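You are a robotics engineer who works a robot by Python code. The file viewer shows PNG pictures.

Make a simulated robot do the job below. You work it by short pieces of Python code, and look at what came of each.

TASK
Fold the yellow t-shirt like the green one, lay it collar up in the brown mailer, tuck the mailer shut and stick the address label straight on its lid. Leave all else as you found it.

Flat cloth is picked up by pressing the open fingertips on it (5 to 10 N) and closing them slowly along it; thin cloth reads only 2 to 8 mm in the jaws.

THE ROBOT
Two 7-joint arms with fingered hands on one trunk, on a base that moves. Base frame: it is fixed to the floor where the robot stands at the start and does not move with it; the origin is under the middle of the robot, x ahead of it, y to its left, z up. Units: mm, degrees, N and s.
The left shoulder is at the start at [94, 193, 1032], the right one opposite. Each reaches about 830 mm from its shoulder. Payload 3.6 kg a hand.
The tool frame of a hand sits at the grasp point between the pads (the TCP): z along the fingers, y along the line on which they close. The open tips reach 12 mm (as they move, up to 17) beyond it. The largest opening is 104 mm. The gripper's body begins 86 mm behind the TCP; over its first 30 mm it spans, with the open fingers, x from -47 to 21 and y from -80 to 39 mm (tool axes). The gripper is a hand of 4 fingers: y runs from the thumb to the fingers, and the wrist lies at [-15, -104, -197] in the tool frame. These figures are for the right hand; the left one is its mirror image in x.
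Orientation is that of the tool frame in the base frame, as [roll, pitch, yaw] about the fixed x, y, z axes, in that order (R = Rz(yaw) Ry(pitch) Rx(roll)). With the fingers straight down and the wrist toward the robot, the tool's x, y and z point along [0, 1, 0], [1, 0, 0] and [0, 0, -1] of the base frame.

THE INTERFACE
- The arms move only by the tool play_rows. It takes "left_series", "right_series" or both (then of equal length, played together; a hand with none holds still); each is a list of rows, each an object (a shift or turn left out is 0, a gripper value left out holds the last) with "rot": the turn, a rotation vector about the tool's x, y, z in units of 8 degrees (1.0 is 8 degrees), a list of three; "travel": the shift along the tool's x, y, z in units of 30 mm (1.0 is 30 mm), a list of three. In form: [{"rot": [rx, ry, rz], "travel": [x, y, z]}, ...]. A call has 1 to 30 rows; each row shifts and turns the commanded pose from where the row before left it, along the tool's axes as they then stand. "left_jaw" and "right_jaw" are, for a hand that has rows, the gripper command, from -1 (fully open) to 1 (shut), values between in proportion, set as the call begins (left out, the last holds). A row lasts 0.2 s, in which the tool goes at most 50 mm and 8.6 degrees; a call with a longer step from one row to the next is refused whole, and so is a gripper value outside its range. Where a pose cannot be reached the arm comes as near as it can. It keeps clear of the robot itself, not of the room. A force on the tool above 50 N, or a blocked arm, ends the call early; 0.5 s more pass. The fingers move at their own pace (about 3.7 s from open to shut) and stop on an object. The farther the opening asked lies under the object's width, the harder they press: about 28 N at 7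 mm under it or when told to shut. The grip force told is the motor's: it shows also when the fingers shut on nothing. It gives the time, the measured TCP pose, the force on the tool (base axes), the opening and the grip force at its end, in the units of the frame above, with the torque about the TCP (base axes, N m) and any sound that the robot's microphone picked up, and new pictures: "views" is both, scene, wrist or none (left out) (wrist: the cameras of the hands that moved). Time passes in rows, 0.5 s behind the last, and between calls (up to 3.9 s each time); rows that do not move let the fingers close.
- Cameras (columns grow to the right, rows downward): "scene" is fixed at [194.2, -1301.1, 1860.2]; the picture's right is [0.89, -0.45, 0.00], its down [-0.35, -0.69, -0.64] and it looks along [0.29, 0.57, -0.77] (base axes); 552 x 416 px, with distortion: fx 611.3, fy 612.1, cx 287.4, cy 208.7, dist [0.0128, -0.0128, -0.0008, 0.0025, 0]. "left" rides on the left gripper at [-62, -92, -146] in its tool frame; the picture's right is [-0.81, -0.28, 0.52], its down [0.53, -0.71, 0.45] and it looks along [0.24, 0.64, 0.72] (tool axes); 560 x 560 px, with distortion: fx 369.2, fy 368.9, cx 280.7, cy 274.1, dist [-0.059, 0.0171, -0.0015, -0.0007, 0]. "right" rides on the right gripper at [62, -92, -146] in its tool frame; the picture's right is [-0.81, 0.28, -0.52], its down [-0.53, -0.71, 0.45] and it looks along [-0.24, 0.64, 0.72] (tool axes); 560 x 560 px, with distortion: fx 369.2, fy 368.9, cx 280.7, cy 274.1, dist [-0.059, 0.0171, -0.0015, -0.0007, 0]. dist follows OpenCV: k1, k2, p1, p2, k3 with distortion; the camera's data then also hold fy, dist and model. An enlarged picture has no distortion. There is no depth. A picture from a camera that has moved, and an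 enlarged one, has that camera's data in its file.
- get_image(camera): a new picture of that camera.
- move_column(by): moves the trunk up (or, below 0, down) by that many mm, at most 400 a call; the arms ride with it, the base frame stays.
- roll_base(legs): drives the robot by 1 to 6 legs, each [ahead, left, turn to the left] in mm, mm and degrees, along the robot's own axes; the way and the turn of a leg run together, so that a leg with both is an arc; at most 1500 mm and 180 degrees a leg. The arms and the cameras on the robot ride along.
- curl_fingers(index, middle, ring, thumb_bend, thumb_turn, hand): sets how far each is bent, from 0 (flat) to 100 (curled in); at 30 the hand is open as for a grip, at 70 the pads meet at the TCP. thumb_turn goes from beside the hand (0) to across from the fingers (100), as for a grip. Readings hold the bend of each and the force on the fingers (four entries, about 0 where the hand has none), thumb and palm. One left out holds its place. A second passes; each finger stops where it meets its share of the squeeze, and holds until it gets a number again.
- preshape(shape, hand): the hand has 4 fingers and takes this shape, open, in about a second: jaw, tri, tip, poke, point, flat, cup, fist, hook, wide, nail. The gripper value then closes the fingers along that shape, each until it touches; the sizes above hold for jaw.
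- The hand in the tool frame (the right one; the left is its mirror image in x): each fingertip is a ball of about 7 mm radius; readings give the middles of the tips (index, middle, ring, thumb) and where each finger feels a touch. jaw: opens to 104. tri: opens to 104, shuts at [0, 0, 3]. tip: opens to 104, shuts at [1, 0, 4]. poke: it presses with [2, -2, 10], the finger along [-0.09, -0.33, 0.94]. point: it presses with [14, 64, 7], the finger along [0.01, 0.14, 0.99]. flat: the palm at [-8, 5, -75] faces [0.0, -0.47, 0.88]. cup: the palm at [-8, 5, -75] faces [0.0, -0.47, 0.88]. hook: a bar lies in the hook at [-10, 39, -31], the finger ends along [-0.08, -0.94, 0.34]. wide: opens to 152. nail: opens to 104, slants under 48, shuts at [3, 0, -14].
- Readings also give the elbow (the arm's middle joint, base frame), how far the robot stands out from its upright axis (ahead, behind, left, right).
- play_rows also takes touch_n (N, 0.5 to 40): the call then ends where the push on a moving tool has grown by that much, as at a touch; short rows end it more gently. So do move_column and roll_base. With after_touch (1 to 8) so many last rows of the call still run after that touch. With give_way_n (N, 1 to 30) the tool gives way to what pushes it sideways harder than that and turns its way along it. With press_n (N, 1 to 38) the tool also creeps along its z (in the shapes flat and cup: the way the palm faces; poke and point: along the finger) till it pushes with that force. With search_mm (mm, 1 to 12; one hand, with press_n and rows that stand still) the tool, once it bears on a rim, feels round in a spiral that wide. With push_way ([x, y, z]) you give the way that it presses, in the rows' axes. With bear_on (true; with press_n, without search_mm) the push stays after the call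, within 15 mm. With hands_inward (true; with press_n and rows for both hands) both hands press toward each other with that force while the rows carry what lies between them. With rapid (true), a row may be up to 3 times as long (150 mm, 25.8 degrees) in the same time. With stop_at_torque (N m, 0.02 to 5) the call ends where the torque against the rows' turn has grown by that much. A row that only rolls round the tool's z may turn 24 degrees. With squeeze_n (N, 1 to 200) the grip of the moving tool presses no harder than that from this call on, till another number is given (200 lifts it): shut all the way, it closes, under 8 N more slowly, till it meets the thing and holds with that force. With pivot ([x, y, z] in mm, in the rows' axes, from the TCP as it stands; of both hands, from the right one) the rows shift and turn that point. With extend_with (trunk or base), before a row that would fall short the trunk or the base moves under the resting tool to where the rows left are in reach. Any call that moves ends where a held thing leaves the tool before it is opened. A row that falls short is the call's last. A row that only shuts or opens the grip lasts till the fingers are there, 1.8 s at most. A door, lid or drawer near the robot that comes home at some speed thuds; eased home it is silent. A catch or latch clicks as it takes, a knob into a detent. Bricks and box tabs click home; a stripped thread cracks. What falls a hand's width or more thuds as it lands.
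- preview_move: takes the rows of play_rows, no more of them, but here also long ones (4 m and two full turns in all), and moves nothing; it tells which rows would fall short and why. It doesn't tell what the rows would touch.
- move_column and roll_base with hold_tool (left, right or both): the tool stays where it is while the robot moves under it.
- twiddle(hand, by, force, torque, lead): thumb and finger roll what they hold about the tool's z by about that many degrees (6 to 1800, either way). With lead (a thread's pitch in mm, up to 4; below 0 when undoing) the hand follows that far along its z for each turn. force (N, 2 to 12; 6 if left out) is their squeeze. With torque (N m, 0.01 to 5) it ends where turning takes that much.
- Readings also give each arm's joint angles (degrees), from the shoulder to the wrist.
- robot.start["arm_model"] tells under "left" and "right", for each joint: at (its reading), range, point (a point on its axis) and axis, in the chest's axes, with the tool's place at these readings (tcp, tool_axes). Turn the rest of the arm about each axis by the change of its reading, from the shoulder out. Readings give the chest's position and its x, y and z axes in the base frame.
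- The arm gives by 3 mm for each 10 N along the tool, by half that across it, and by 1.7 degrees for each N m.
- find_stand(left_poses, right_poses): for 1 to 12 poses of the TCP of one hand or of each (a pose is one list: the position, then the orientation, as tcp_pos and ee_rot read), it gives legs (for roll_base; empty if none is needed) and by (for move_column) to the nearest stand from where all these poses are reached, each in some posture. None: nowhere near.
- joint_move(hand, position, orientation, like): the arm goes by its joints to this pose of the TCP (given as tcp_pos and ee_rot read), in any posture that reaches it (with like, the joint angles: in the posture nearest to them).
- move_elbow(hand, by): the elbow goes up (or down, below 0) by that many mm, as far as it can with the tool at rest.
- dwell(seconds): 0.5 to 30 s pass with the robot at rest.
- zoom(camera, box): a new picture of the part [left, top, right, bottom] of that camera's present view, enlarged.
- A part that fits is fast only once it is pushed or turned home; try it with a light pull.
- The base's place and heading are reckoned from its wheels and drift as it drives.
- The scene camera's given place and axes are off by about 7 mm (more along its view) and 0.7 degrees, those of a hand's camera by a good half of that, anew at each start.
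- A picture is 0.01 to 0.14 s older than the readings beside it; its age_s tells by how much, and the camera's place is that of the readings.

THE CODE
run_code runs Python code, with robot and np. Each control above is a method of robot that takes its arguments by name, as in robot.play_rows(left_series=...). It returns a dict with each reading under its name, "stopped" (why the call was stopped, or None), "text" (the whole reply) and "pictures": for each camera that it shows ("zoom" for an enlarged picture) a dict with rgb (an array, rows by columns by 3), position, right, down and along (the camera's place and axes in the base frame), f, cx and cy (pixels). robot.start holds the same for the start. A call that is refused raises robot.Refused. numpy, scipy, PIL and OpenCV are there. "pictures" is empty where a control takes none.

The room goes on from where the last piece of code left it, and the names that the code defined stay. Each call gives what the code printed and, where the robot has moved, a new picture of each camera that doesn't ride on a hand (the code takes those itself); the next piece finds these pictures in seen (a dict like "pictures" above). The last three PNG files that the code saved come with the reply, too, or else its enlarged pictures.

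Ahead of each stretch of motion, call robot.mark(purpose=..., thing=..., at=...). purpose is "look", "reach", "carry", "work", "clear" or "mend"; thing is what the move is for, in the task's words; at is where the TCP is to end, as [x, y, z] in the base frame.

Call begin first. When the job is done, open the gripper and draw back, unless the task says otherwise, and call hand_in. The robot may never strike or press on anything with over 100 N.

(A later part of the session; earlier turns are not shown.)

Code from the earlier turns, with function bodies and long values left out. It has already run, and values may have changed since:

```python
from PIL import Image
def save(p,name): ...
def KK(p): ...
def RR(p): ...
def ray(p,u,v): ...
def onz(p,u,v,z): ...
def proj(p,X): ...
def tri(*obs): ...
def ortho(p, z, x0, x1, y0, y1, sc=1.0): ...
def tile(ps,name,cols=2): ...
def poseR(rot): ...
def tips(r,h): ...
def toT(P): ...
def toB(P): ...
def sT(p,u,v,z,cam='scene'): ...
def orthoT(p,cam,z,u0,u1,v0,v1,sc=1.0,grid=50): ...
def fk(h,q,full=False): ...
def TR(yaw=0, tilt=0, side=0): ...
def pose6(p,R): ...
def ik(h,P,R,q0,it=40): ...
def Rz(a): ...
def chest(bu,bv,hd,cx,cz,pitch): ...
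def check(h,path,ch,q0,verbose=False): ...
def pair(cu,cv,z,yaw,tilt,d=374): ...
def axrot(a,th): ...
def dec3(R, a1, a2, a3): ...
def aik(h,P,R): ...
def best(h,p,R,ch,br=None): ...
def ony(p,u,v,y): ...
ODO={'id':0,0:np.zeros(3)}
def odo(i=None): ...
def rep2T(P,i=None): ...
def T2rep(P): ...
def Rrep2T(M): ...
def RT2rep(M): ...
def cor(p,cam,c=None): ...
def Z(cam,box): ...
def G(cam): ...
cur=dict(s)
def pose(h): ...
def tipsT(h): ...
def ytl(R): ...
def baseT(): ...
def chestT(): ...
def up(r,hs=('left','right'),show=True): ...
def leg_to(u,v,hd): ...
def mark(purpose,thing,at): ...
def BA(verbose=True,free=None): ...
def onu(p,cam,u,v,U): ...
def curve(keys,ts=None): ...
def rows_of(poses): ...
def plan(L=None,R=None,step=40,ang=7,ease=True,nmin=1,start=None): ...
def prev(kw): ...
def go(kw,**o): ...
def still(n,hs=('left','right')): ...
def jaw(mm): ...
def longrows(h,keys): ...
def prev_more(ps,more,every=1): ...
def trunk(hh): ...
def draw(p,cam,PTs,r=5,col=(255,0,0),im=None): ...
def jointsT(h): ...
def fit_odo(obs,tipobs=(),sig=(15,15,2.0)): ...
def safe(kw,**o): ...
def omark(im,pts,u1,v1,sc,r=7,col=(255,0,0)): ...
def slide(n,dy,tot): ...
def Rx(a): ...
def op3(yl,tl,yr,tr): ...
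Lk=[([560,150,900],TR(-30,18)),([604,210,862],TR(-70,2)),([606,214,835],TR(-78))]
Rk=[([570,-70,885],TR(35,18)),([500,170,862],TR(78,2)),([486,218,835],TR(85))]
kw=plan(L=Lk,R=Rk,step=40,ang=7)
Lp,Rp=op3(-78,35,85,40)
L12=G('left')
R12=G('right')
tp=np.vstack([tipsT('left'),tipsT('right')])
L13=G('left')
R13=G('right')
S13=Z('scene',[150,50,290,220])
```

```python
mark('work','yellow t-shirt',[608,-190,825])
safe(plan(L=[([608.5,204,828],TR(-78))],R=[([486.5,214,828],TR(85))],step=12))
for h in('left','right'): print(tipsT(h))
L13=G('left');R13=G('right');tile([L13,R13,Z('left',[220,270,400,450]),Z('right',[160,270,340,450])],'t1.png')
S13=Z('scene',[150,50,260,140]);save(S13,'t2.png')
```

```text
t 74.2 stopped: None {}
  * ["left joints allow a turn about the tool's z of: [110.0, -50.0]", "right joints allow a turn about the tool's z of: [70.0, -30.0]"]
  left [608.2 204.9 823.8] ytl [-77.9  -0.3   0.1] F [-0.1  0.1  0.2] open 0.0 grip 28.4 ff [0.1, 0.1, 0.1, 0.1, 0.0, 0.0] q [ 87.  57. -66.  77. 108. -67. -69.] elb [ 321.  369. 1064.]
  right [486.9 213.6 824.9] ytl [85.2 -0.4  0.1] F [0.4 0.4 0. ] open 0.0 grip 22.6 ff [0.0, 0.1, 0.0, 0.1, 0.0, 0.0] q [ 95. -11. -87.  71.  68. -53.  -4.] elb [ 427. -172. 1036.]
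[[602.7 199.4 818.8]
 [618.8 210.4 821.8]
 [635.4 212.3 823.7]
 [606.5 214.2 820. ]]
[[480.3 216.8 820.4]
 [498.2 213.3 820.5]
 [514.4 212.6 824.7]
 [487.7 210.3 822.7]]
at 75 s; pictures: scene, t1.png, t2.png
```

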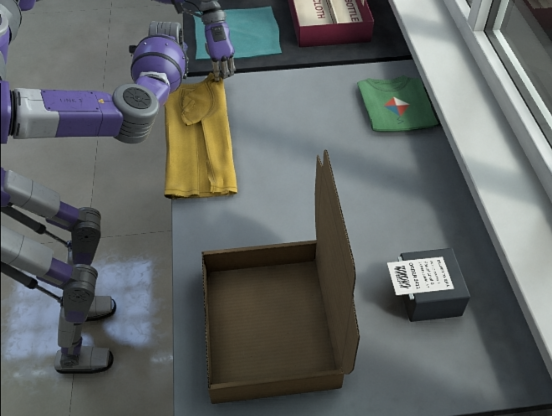

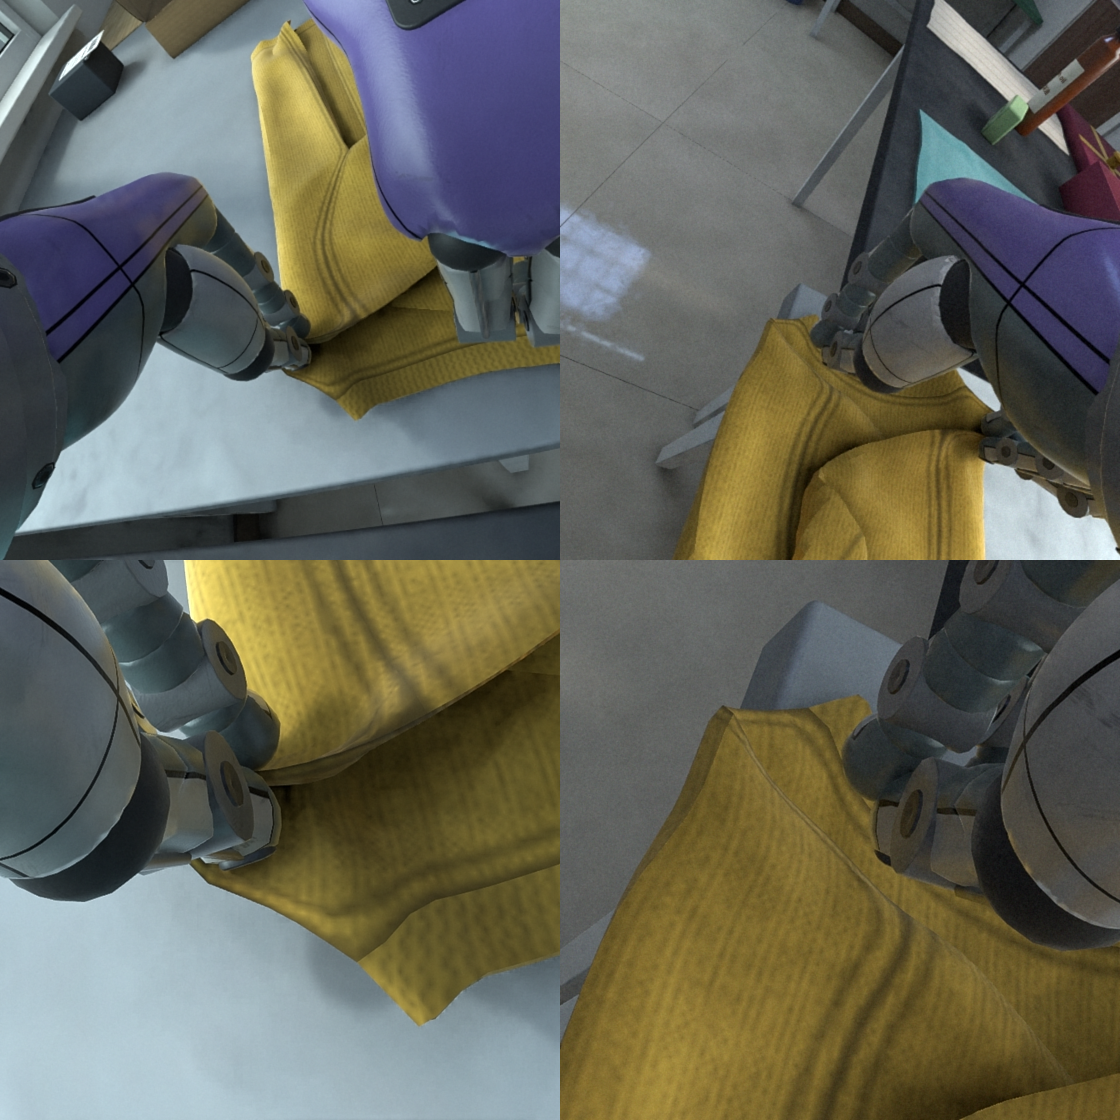

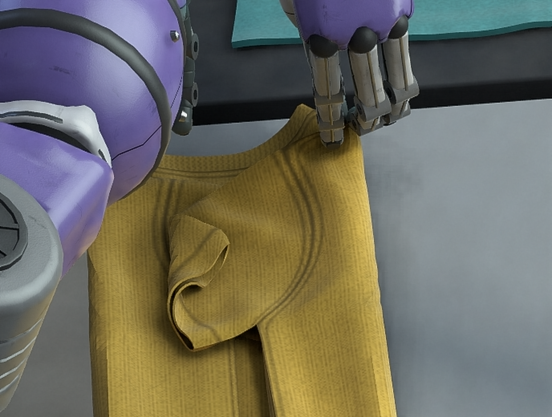

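```python
RZ=Z('right',[130,260,430,560])
tile([orthoT(RZ,'right',784,430,680,80,300,2.6,grid=25),orthoT(L13,'left',784,430,680,80,300,2.6,grid=25)],'t2.png')
S14=Z('scene',[150,60,290,220]);Image.fromarray(orthoT(S14,'scene',785,400,760,-280,300,1.6)).save('o1.png')
```

```text
at 75 s; pictures: t2.png, o1.png
```

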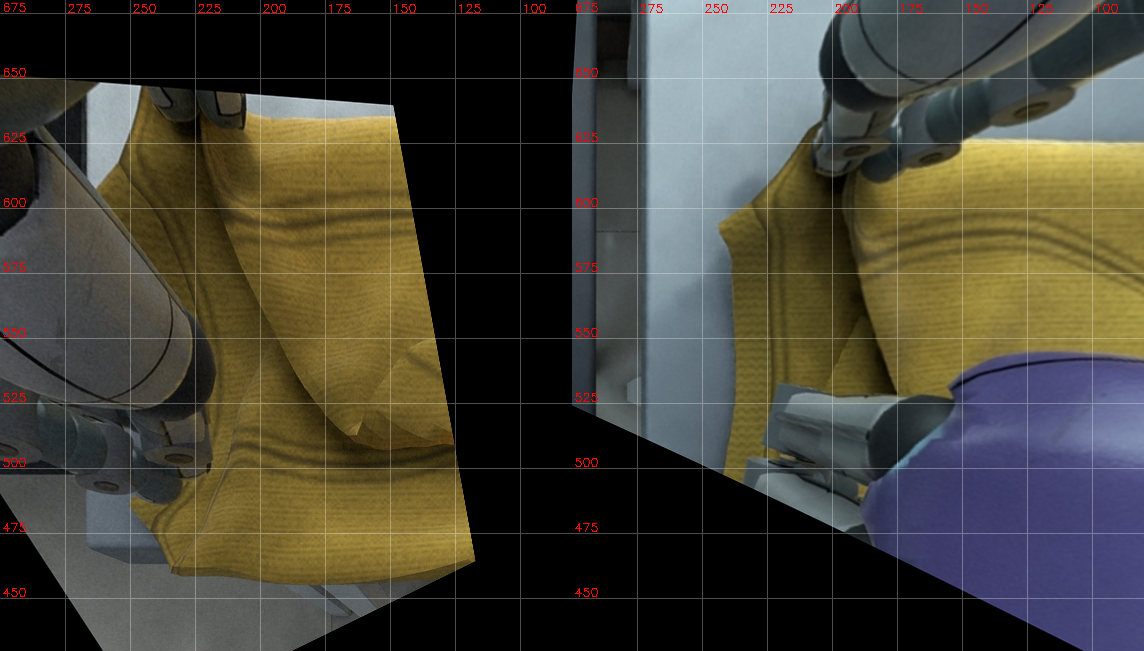

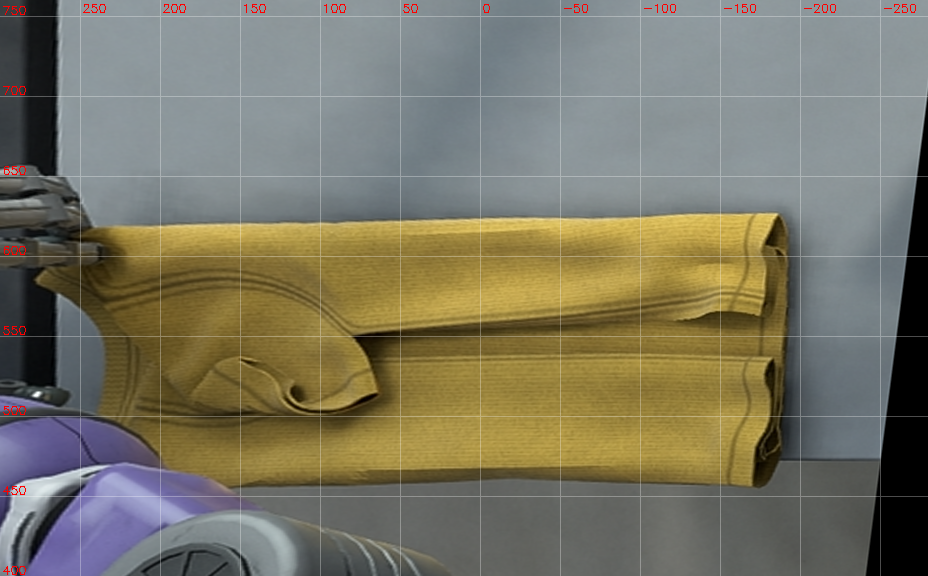

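```python
mark('mend','yellow t-shirt',[487,214,794])
go(still(2,('right',)),right_jaw=jaw(30))
safe(plan(R=[([487,214,797.5],TR(85))],step=10))
go(still(4,('right',)),press_n=7)
print(tipsT('right'))
go({'right_series':slide(6,-2.3,8)},press_n=7,right_jaw=1)
print(tipsT('right'))
L13=G('left');R13=G('right');tile([L13,R13,Z('left',[220,270,400,450]),Z('right',[160,270,340,450])],'t1.png')
```

```text
t 76.2 stopped: None {}
  * ['left_mean force: [-0.17, 0.09, 0.11]', 'right_mean force: [0.38, 0.15, -0.07]', "right joints allow a turn about the tool's z of: [70.0, -30.0]"]
  right [487.  213.6 824.7] ytl [85.2 -0.4  0.1] F [ 0.3  0.2 -0.1] open 32.2 grip 0.0 ff [0.0, 0.0, 0.0, 0.0, 0.0, 0.0] q [ 95. -11. -87.  71.  68. -53.  -4.] elb [ 427. -172. 1036.]
t 77.3 stopped: None {}
  * ["right joints allow a turn about the tool's z of: [70.0, -30.0]"]
  right [486.8 214.1 797.5] ytl [85.2 -0.   0.1] F [0.3 0.2 0.3] open 32.5 grip 5.9 ff [0.1, 0.0, 0.0, 0.0, 0.0, 0.0] q [ 92. -12. -88.  68.  66. -50.  -6.] elb [ 420. -170. 1021.]
t 78.2 stopped: stopped in row 2 (right hand): the held thing left the tool; the commanded pose is now the measured one {}
  * ['left_mean force: [-0.2, 0.08, 0.13]', 'right_mean force: [0.25, 0.06, 0.19]', "right joints allow a turn about the tool's z of: [70.0, -30.0]", 'stopped in row 2 (right hand): the held thing left the tool; the commanded pose is now the measured one']
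  right [486.9 214.  797.3] ytl [85.2 -0.   0.2] F [0.6 0.4 0. ] open 29.9 grip 0.0 ff [0.0, 0.0, 0.1, 0.0, 0.1, 0.1] q [ 92. -12. -88.  68.  66. -51.  -6.] elb [ 420. -170. 1021.]
[[482.8 236.2 793.8]
 [499.9 234.8 792.7]
 [516.3 233.9 796.6]
 [485.6 191.3 794.9]]
t 80.6 stopped: None {}
  * ['left_mean force: [-0.24, 0.15, 0.08]', 'right_mean force: [-0.07, 0.54, 7.02]', "right joints allow a turn about the tool's z of: [80.0, -40.0]"]
  right [485.6 200.6 793.6] ytl [85.1  0.1  0.2] F [0.2 1.1 4. ] open 0.0 grip 27.7 ff [0.0, 0.1, 0.0, 0.0, 0.1, 0.0] q [ 92.  -9. -88.  72.  66. -51.  -5.] elb [ 422. -185. 1016.]
[[478.5 200.3 791. ]
 [496.2 198.6 789.1]
 [513.6 198.1 792.6]
 [486.3 199.3 792.9]]
at 82 s; pictures: scene, t1.png
```

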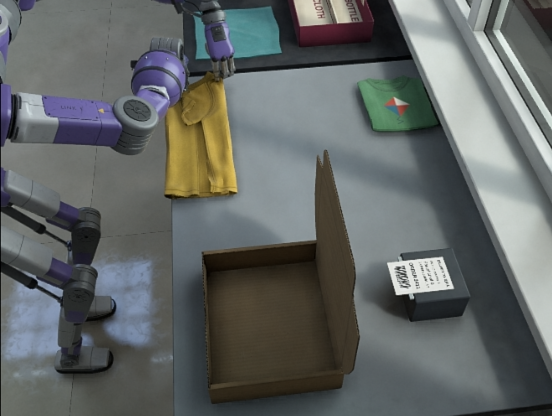

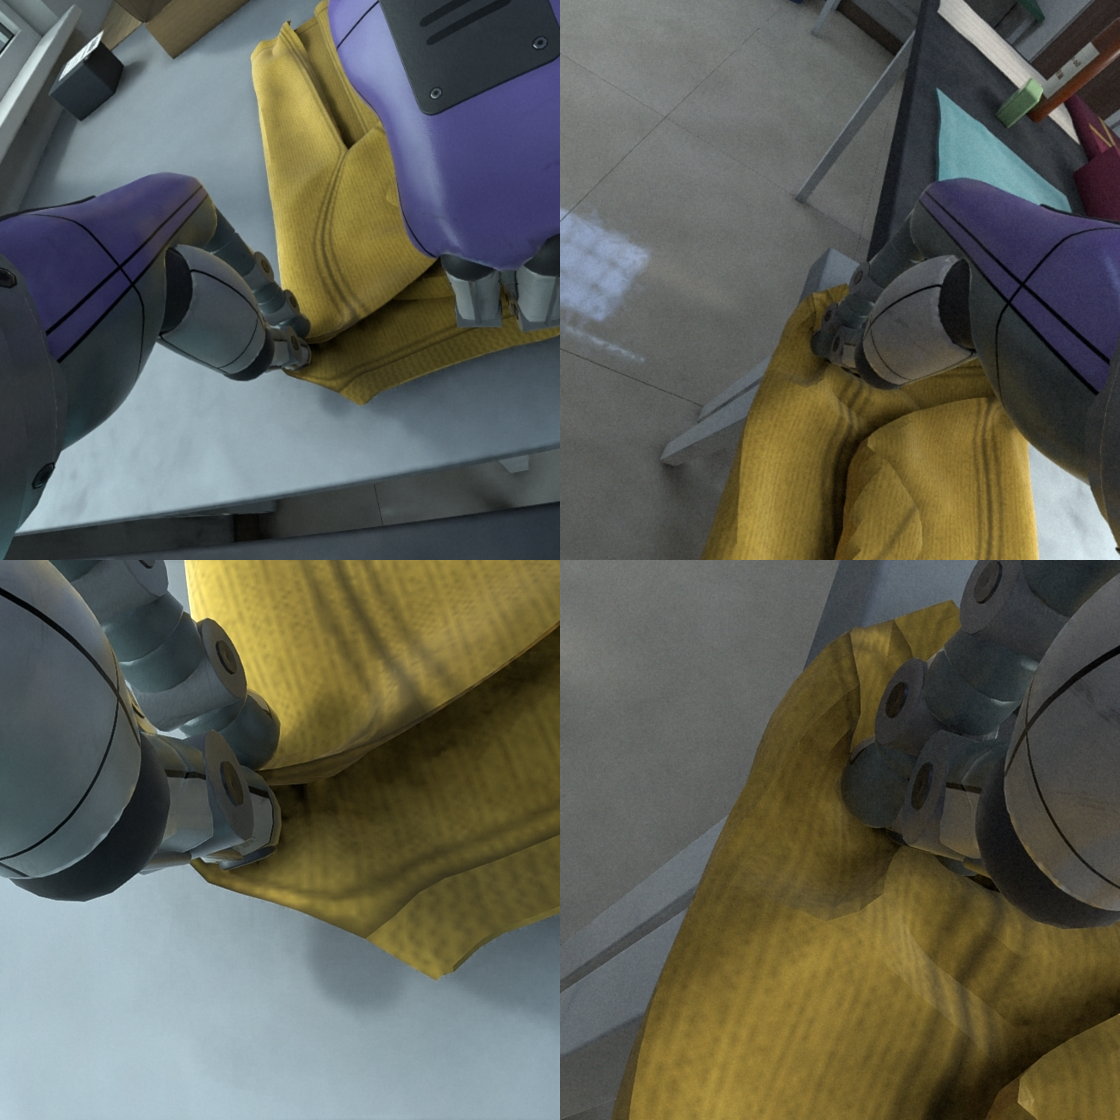

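```python
safe(plan(R=[([486,200,826],TR(85))],step=12))
print(tipsT('right'))
L13=G('left');R13=G('right');tile([L13,R13,Z('left',[400,230,560,400]),Z('right',[160,270,340,450])],'t1.png')
```

```text
t 84.0 stopped: None {}
  * ["right joints allow a turn about the tool's z of: [80.0, -40.0]"]
  right [485.7 199.9 823.5] ytl [85.2 -0.   0.1] F [ 0.5  0.1 -0.1] open 0.0 grip 23.0 ff [0.0, 0.1, 0.0, 0.1, 0.0, 0.1] q [ 94.  -8. -86.  75.  66. -54.  -3.] elb [ 429. -188. 1029.]
[[480.1 199.7 820.7]
 [496.5 199.4 819.6]
 [513.6 197.4 822.6]
 [488.2 200.3 823.2]]
at 84 s; pictures: scene, t1.png
```

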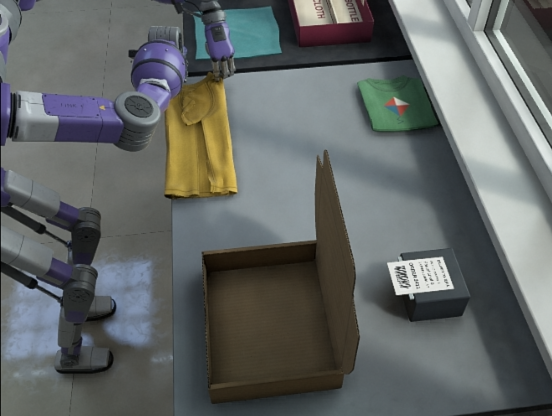

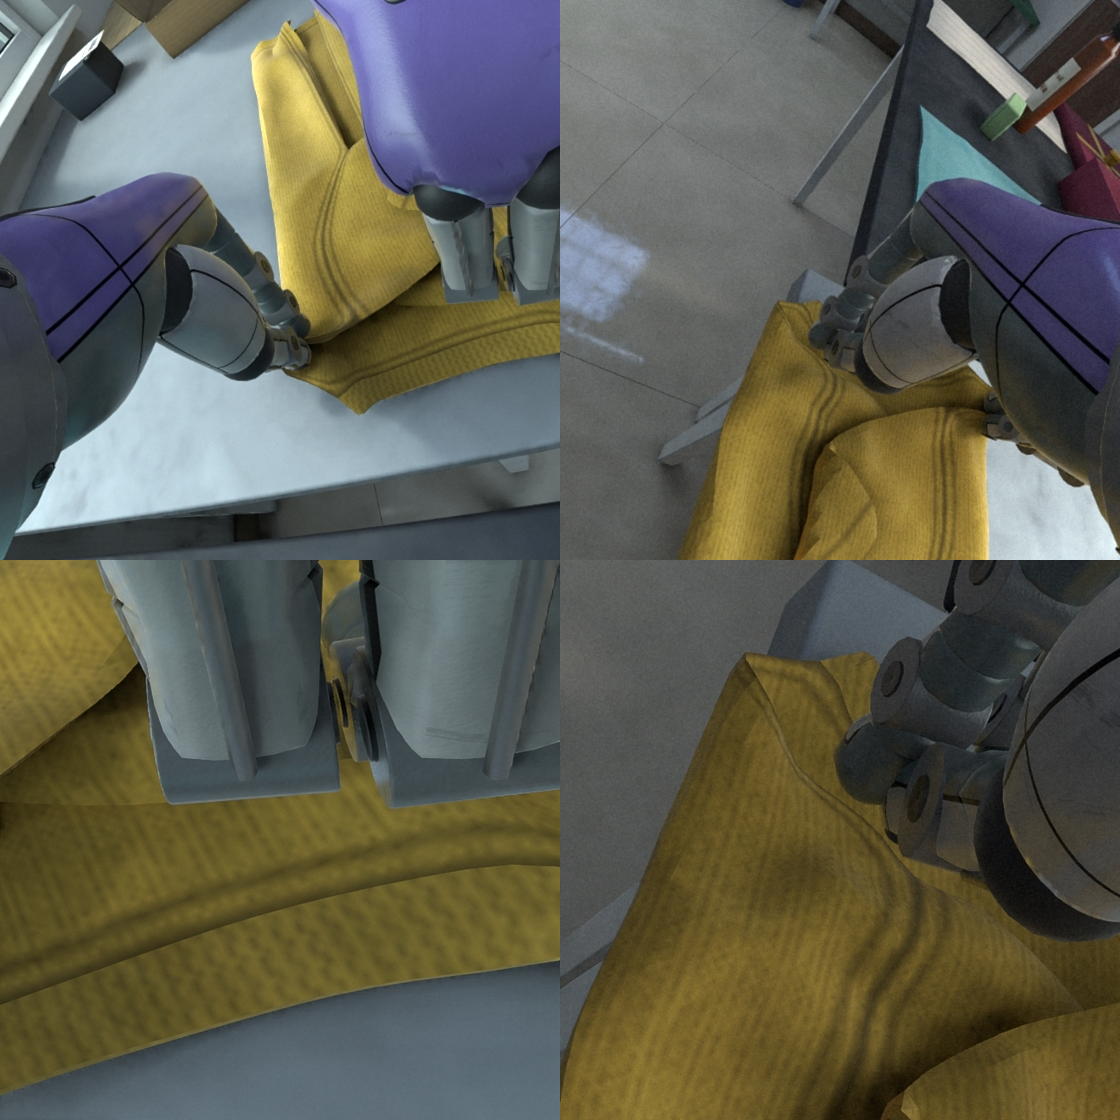

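```python
mark('mend','yellow t-shirt',[488,210,794])
go(still(9,('right',)),right_jaw=jaw(38))
print(tipsT('right'))
RZ=Z('right',[130,260,430,560])
tile([omark(orthoT(RZ,'right',784,430,680,80,300,2.6,grid=25),tipsT('right'),680,300,2.6),orthoT(G('left'),'left',784,430,680,80,300,2.6,grid=25)],'t2.png')
```

```text
t 87.1 stopped: None {}
  * ['left_mean force: [-0.22, 0.13, 0.08]', 'right_mean force: [0.46, 0.05, 0.02]', "right joints allow a turn about the tool's z of: [80.0, -40.0]"]
  right [485.7 199.9 823.5] ytl [85.2 -0.   0.2] F [0.5 0.2 0.1] open 36.2 grip 0.1 ff [0.1, 0.1, 0.1, 0.1, 0.0, 0.0] q [ 94.  -8. -86.  75.  66. -54.  -3.] elb [ 429. -188. 1029.]
[[480.7 226.3 819.6]
 [498.6 226.5 819.5]
 [515.7 223.1 822.8]
 [483.6 173.1 820.4]]
at 87 s; pictures: scene, t2.png
```

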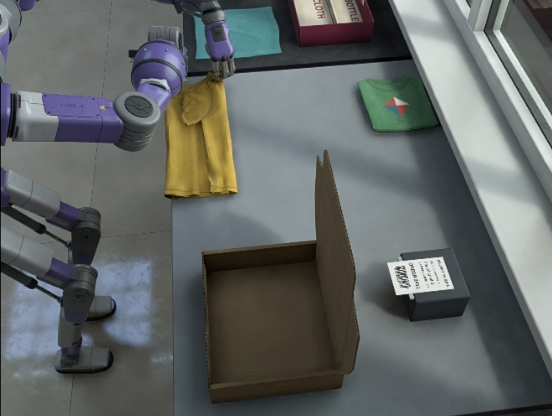

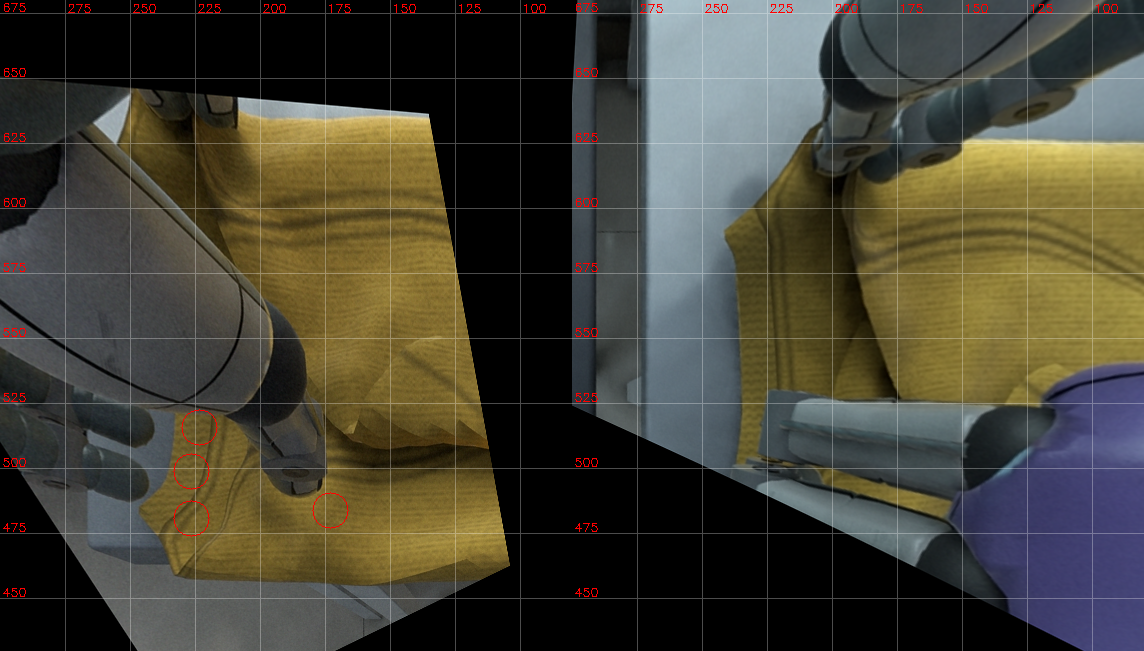

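```python
safe(plan(R=[([487,204.5,797],TR(85,-1))],step=12))
r=go(still(6,('right',)),press_n=8)
print(tipsT('right'))
if not r['stopped'] and cur['right_force'][2]>5.5:
    go({'right_series':slide(6,-2.3,9)},press_n=8,right_jaw=1)
    print(tipsT('right'))
L13=G('left');R13=G('right');tile([L13,R13,Z('left',[400,230,560,400]),Z('right',[160,270,340,450])],'t1.png')
```

```text
t 88.3 stopped: None {}
  * ["right joints allow a turn about the tool's z of: [70.0, -30.0]"]
  right [487.5 203.7 797.6] ytl [85.2 -1.  -0.3] F [0.3 0.2 0.1] open 36.2 grip 0.1 ff [0.0, 0.0, 0.0, 0.1, 0.0, 0.1] q [ 92. -10. -87.  70.  65. -52.  -6.] elb [ 421. -177. 1020.]
t 89.9 stopped: None {}
  * ['left_mean force: [-0.22, 0.13, 0.11]', 'right_mean force: [0.01, -0.4, 5.62]', "right joints allow a turn about the tool's z of: [70.0, -30.0]"]
  right [486.7 204.9 793.8] ytl [85.3 -0.8 -0.3] F [-0.2 -0.5  8. ] open 39.7 grip 0.1 ff [0.1, 0.0, 0.0, 0.1, 0.0, 0.0] q [ 91. -10. -87.  70.  65. -52.  -6.] elb [ 420. -177. 1017.]
[[482.7 231.  789.7]
 [500.1 229.8 790.1]
 [516.8 228.2 793. ]
 [486.  176.4 791.6]]
t 92.3 stopped: None {}
  * ['left_mean force: [-0.33, 0.22, 0.13]', 'right_mean force: [0.36, 0.76, 8.67]', "right joints allow a turn about the tool's z of: [80.0, -40.0]"]
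  right [486.1 190.3 795. ] ytl [85.2 -0.9 -0.3] F [ 0.3 -0.3  7.8] open 0.0 grip 28.3 ff [0.0, 0.0, 0.1, 0.0, 0.0, 0.0] q [ 91.  -8. -87.  74.  64. -52.  -5.] elb [ 423. -192. 1015.]
[[479.6 197.8 791. ]
 [497.2 193.3 790.7]
 [513.3 188.  795.4]
 [485.9 181.7 792. ]]
at 93 s; pictures: scene, t1.png
```

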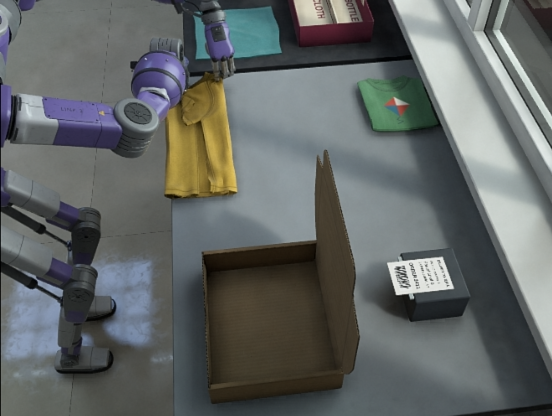

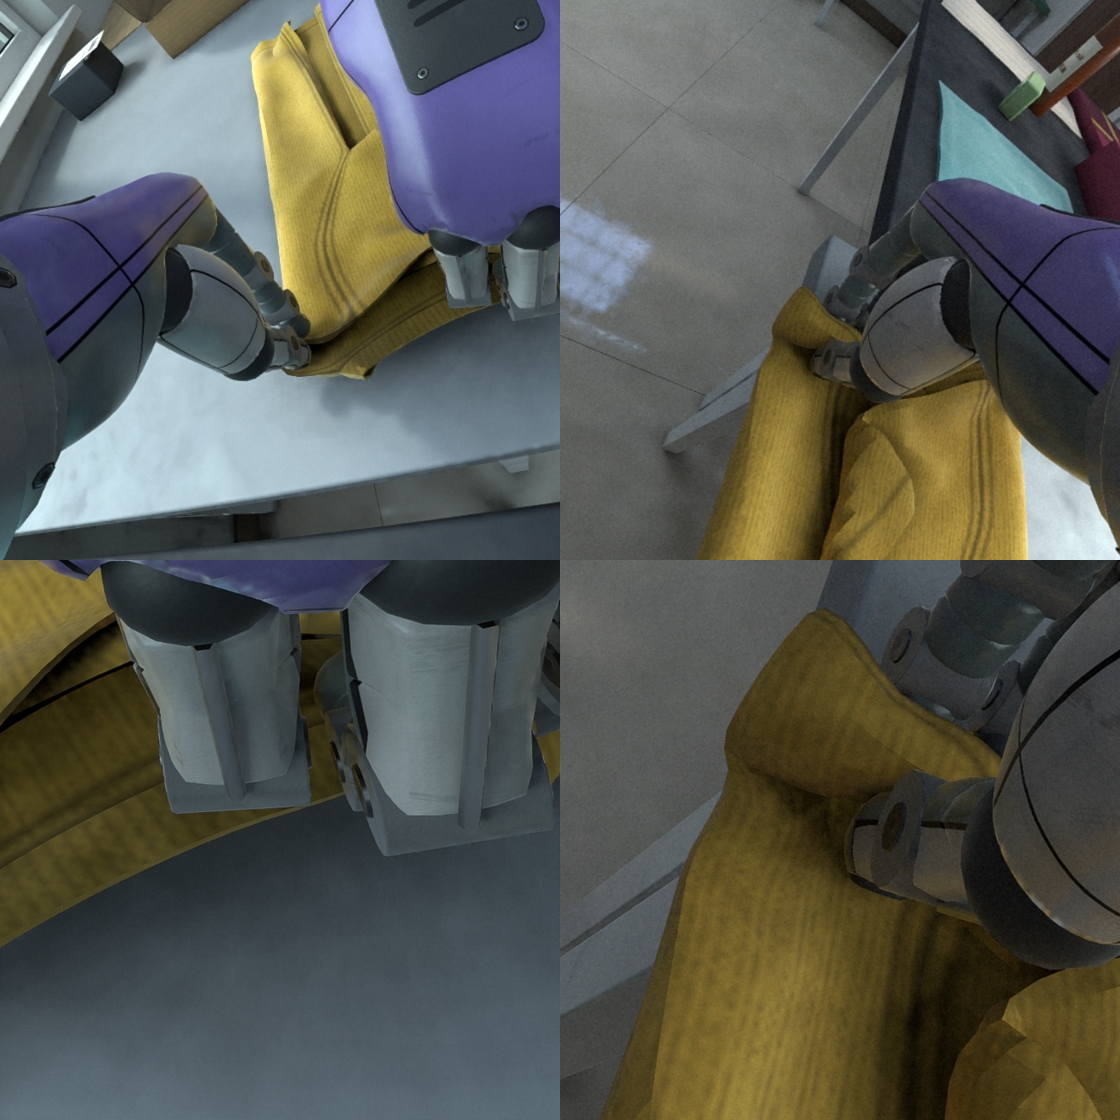

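```python
mark('work','yellow t-shirt',[608,-173,825])
safe(plan(L=[([608,172,897],Rx(5)@TR(-78)),([608,95,958],Rx(12)@TR(-78)),([608,15,975],Rx(18)@TR(-78))],R=[([486,158,880],Rx(6)@TR(85)),([486,88,936],Rx(14)@TR(85)),([486,18,953],Rx(22)@TR(85))],step=20))
L14=G('left');R14=G('right');tile([L14,R14],'t1.png')
S14=Z('scene',[140,30,300,220]);save(S14,'t2.png')
```

```text
t 95.9 stopped: None {}
  * ["left joints allow a turn about the tool's z of: [100.0, -70.0]", "right joints allow a turn about the tool's z of: [150.0, -90.0]"]
  left [608.6  15.4 974.3] ytl [-77.3 -17.6   3.8] F [-0.6 -0.5  0.6] open 0.0 grip 28.3 ff [0.1, 0.0, 0.0, 0.0, 0.1, 0.1] q [112.  34. -72.  93.  88. -84. -22.] elb [ 425.  274. 1129.]
  right [485.7  18.3 949.9] ytl [84.3 21.4  1.8] F [ 0.3 -0.1 -0.4] open 0.0 grip 27.6 ff [0.0, 0.0, 0.1, 0.0, 0.0, 0.1] q [ 92.  36. -70. 118.  83. -45. -11.] elb [ 398. -422. 1041.]
at 97 s; pictures: scene, t1.png, t2.png
```

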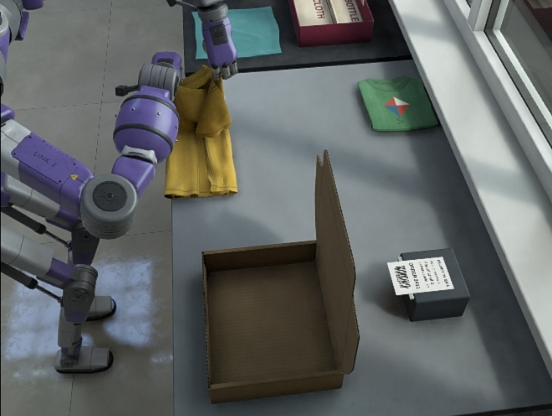

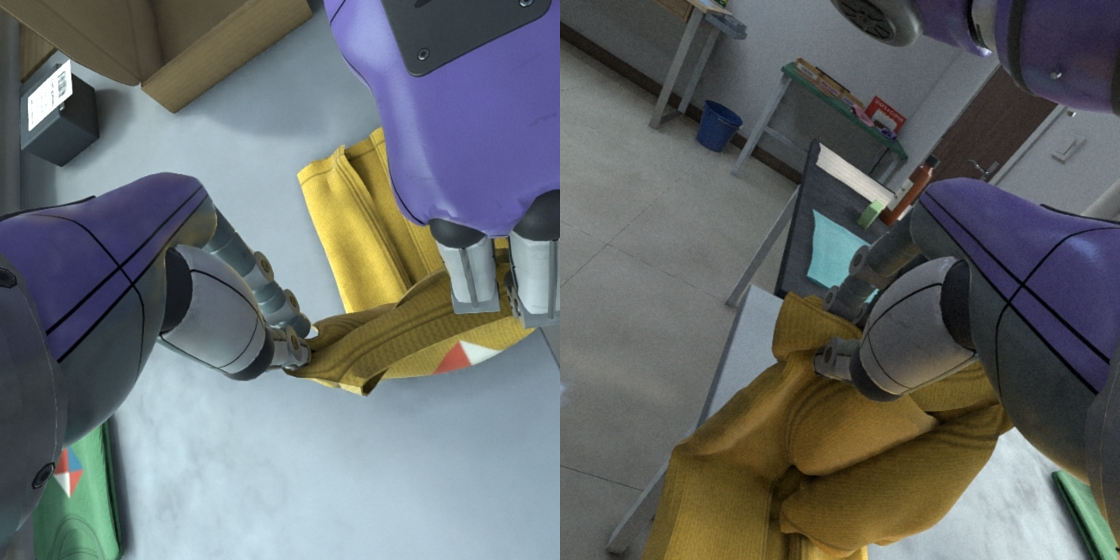

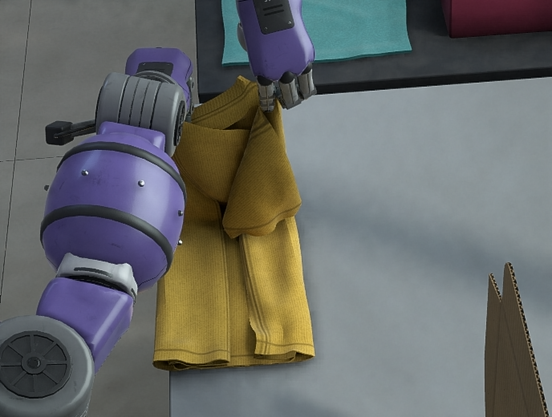

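```python
safe(plan(L=[([608,-70,955],Rx(24)@TR(-78)),([608,-135,905],Rx(30)@TR(-78))],R=[([486,-58,936],Rx(29)@TR(85)),([486,-116,892],Rx(35)@TR(85))],step=18))
L14=G('left');R14=G('right');tile([L14,R14],'t1.png')
S14=Z('scene',[140,70,290,220]);save(S14,'t2.png')
```

```text
t 99.1 stopped: None {}
  * ["left joints allow a turn about the tool's z of: [40.0, -60.0]", "right joints allow a turn about the tool's z of: [20.0, -80.0]"]
  left [ 607.6 -135.6  905.4] ytl [-76.2 -29.3   7. ] F [-0.7 -0.3  1.1] open 0.0 grip 28.5 ff [0.0, 0.1, 0.1, 0.0, 0.0, 0.0] q [112.   3. -85.  71.  78. -84. -12.] elb [ 463.  112. 1120.]
  right [ 485.3 -115.7  890.2] ytl [83.8 35.1  3.5] F [ 0.4 -0.2 -0.6] open 0.0 grip 28.3 ff [0.0, 0.0, 0.0, 0.0, 0.0, 0.1] q [ 64.  57. -54. 113. 124. -42. -68.] elb [ 277. -510. 1009.]
at 101 s; pictures: scene, t1.png, t2.png
```

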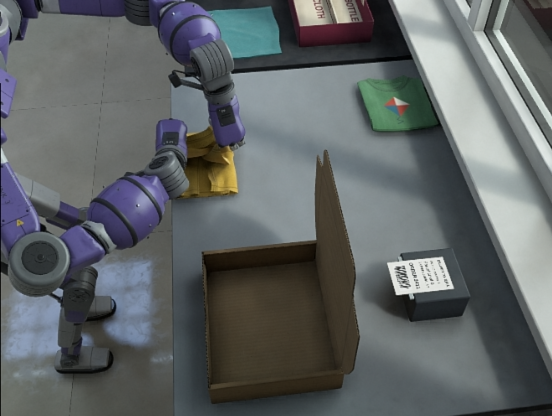

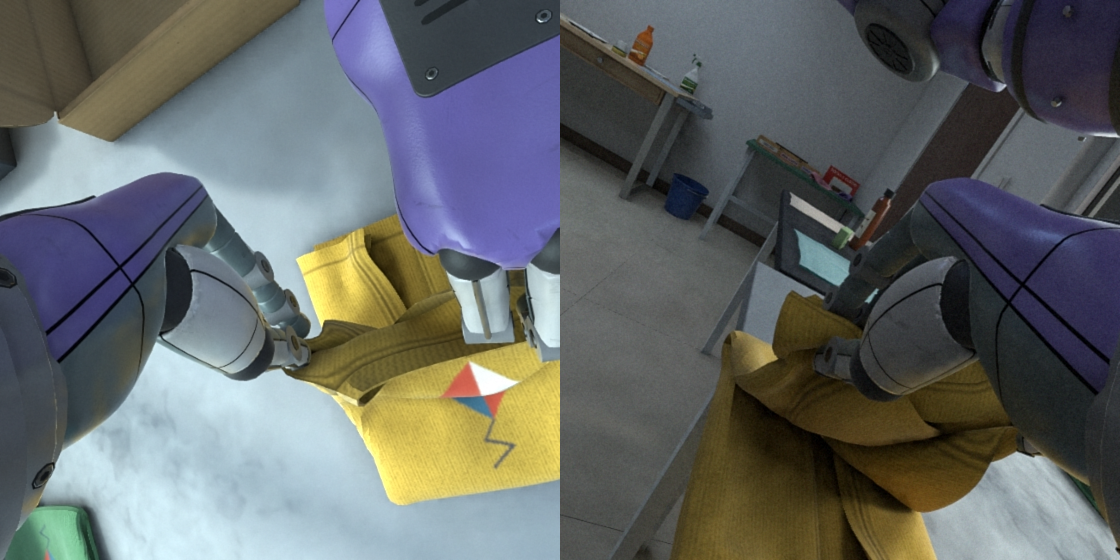

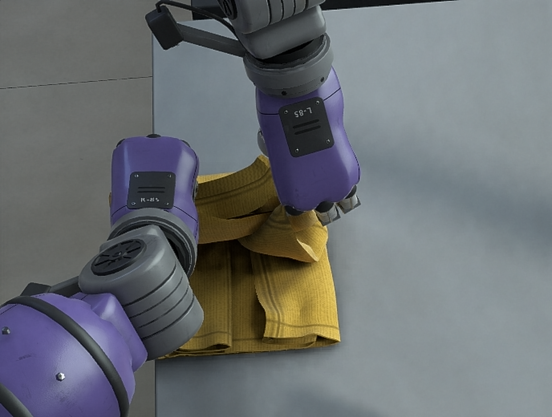

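```python
safe(plan(L=[([609,-163,865],Rx(34)@TR(-78)),([610,-176,828],Rx(38)@TR(-78))],R=[([486,-141,858],Rx(39)@TR(85)),([486,-153,824],Rx(43)@TR(85))],step=15))
L14=G('left');R14=G('right');tile([L14,R14],'t1.png')
S14=Z('scene',[140,90,290,220]);save(S14,'t2.png')
Image.fromarray(orthoT(L14,'left',805,400,700,-260,100,2.2,grid=25)).save('o1.png')
```

```text
t 107.0 stopped: None {}
  * ["left joints allow a turn about the tool's z of: [10.0, -60.0]", "right joints allow a turn about the tool's z of: [50.0, -80.0]"]
  left [ 610.5 -175.4  828.1] ytl [-75.2 -36.9   9.4] F [-0.7 -0.7  1.5] open 0.0 grip 27.6 ff [0.0, 0.1, 0.1, 0.0, 0.0, 0.0] q [106. -13. -91.  48.  72. -81. -18.] elb [ 441.   23. 1088.]
  right [ 486.5 -152.4  824. ] ytl [83.  42.7  4.9] F [ 0.1 -0.3 -0.2] open 0.0 grip 28.5 ff [0.1, 0.1, 0.1, 0.0, 0.1, 0.0] q [ 50.  52. -44.  98. 137. -53. -92.] elb [ 245. -497.  968.]
at 109 s; pictures: scene, t1.png, t2.png, o1.png
```

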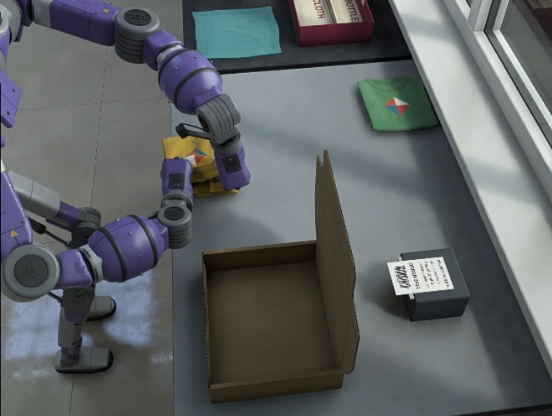

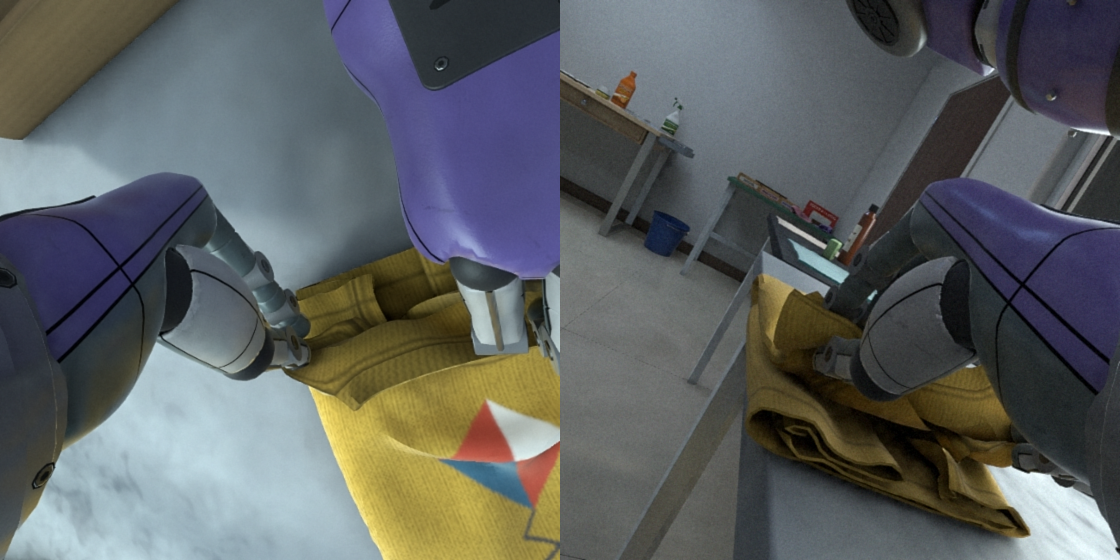

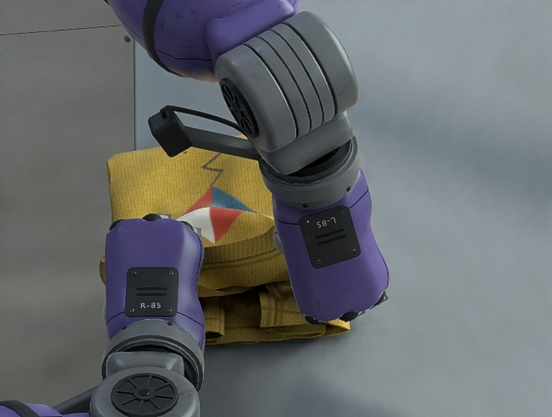

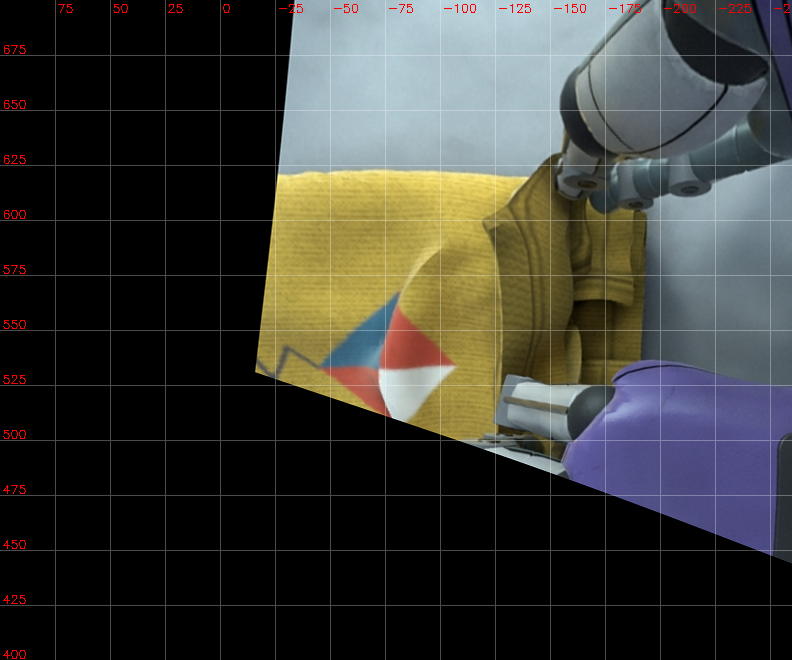

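```python
mark('clear','yellow t-shirt',[600,-205,880])
kw=plan(L=[([610,-200,834],Rx(38)@TR(-76)),([600,-212,860],Rx(30)@TR(-68)),([570,-190,915],Rx(15)@TR(-55))],R=[([486,-185,824],Rx(40)@TR(85)),([486,-215,836],Rx(35)@TR(85)),([470,-245,890],Rx(25)@TR(75))],step=12,ang=5)
r=prev(kw)
if 'every row' in r['text']:
    go(still(3),left_jaw=jaw(16),right_jaw=jaw(16))
    go(kw)
L15=G('left');R15=G('right');tile([L15,R15],'t1.png')
S15=Z('scene',[150,110,270,215]);save(S15,'t2.png')
```

```text
preview 12 rows: every row is in reach
left fingertips at the last pose, as now bent (base frame): [[481.0, -375.0, 908.0], [496.0, -364.0, 915.0], [512.0, -362.0, 919.0], [483.0, -362.0, 913.0]]
right fingertips at the last pose, as now bent (base frame): [[372.0, -379.0, 891.0], [387.0, -391.0, 888.0], [396.0, -405.0, 887.0], [370.0, -395.0, 885.0]]
t 110.1 stopped: None {}
  * ['left_mean force: [-0.87, -0.27, 1.42]', 'right_mean force: [-0.04, -0.44, -0.24]', "left joints allow a turn about the tool's z of: [10.0, -60.0]", "right joints allow a turn about the tool's z of: [50.0, -80.0]"]
  left [ 610.3 -175.6  828.1] ytl [-75.1 -36.9   9.3] F [-0.7 -0.5  1.3] open 15.4 grip 0.1 ff [0.0, 0.1, 0.1, 0.1, 0.0, 0.1] q [106. -13. -91.  48.  72. -81. -18.] elb [ 442.   23. 1088.]
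  right [ 486.5 -152.4  824.2] ytl [83.  42.7  4.9] F [ 0.  -0.4 -0.3] open 17.1 grip 0.0 ff [0.0, 0.0, 0.0, 0.0, 0.0, 0.0] q [ 50.  52. -44.  98. 137. -53. -92.] elb [ 245. -497.  969.]
t 112.9 stopped: None {}
  * ["left joints allow a turn about the tool's z of: [80.0, -100.0]", "right joints allow a turn about the tool's z of: [30.0, -150.0]"]
  left [ 570.4 -189.9  915.5] ytl [-54.  -12.2   8.7] F [-0.5 -0.4  1. ] open 15.4 grip 0.0 ff [0.0, 0.0, 0.1, 0.1, 0.0, 0.1] q [111.   7. -85.  91.  63. -76.  27.] elb [ 461.  132. 1114.]
  right [ 469.5 -245.5  889.7] ytl [73.7 24.2  6.7] F [ 0.3 -0.2 -0.4] open 17.1 grip 0.0 ff [0.0, 0.0, 0.0, 0.0, 0.1, 0.0] q [ 53.  77. -42. 116. 131. -46. -69.] elb [ 209. -562. 1084.]
at 113 s; pictures: scene, t1.png, t2.png
```

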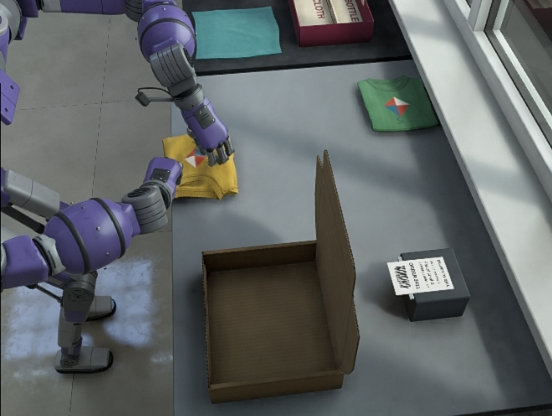

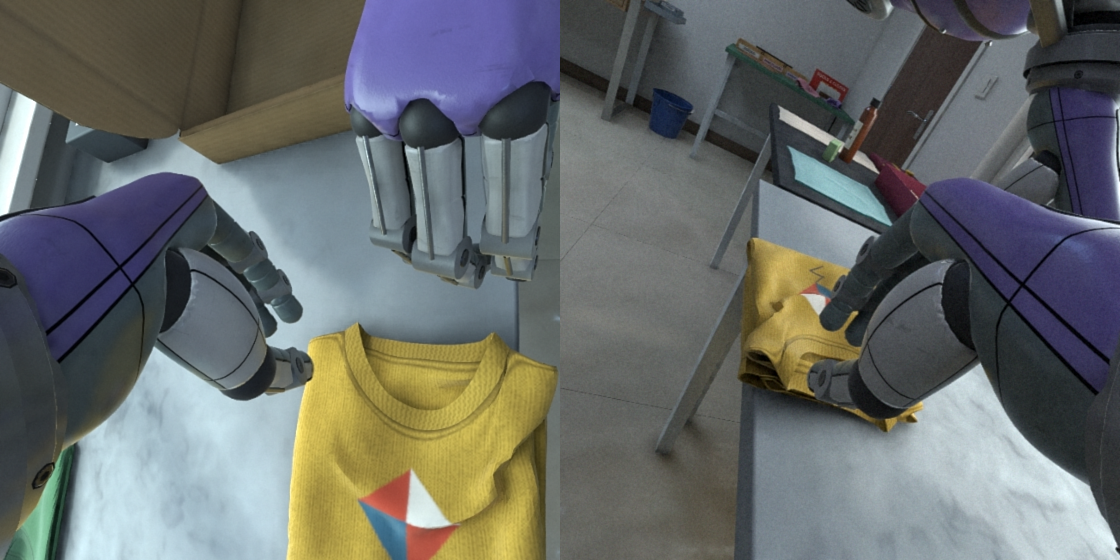

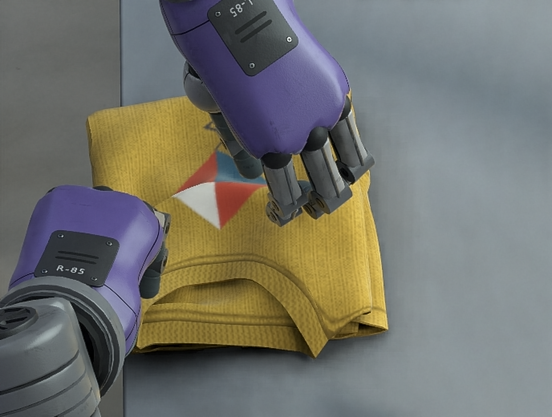

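```python
P1=Z('left',[260,290,560,560]);P2=Z('right',[160,220,380,440])
tile([P1,P2],'t1.png')
tile([orthoT(P1,'left',805,420,680,-240,60,2.0,grid=25),orthoT(S15,'scene',805,420,680,-240,60,2.0,grid=25)],'t2.png')
for n,a,b in (('ktop',(411,469),(220,229)),('kR',(458,526),(172,196)),('kC',(407,522),(216,181)),('colFar',(358,322),(315,357)),('neck',(425,412),(225,283)),('shFar',(309,340),(371,319))):
    X,e=tri((cor(L15,'left'),*a),(cor(S15,'scene'),*b));print(n,toT(X),e)
```

```text
ktop [ 533.7 -110.2  802.3] [0.5 0.5]
kR [504.5 -84.9 807.7] [2.3 2.3]
kC [532.8 -79.9 812.4] [1.3 1.3]
colFar [ 584.2 -208.5  789.1] [0.7 0.7]
neck [ 531.6 -146.1  790.9] [3.5 3.5]
shFar [ 620.3 -191.5  800.2] [1.2 1.2]
at 113 s; pictures: t1.png, t2.png
```

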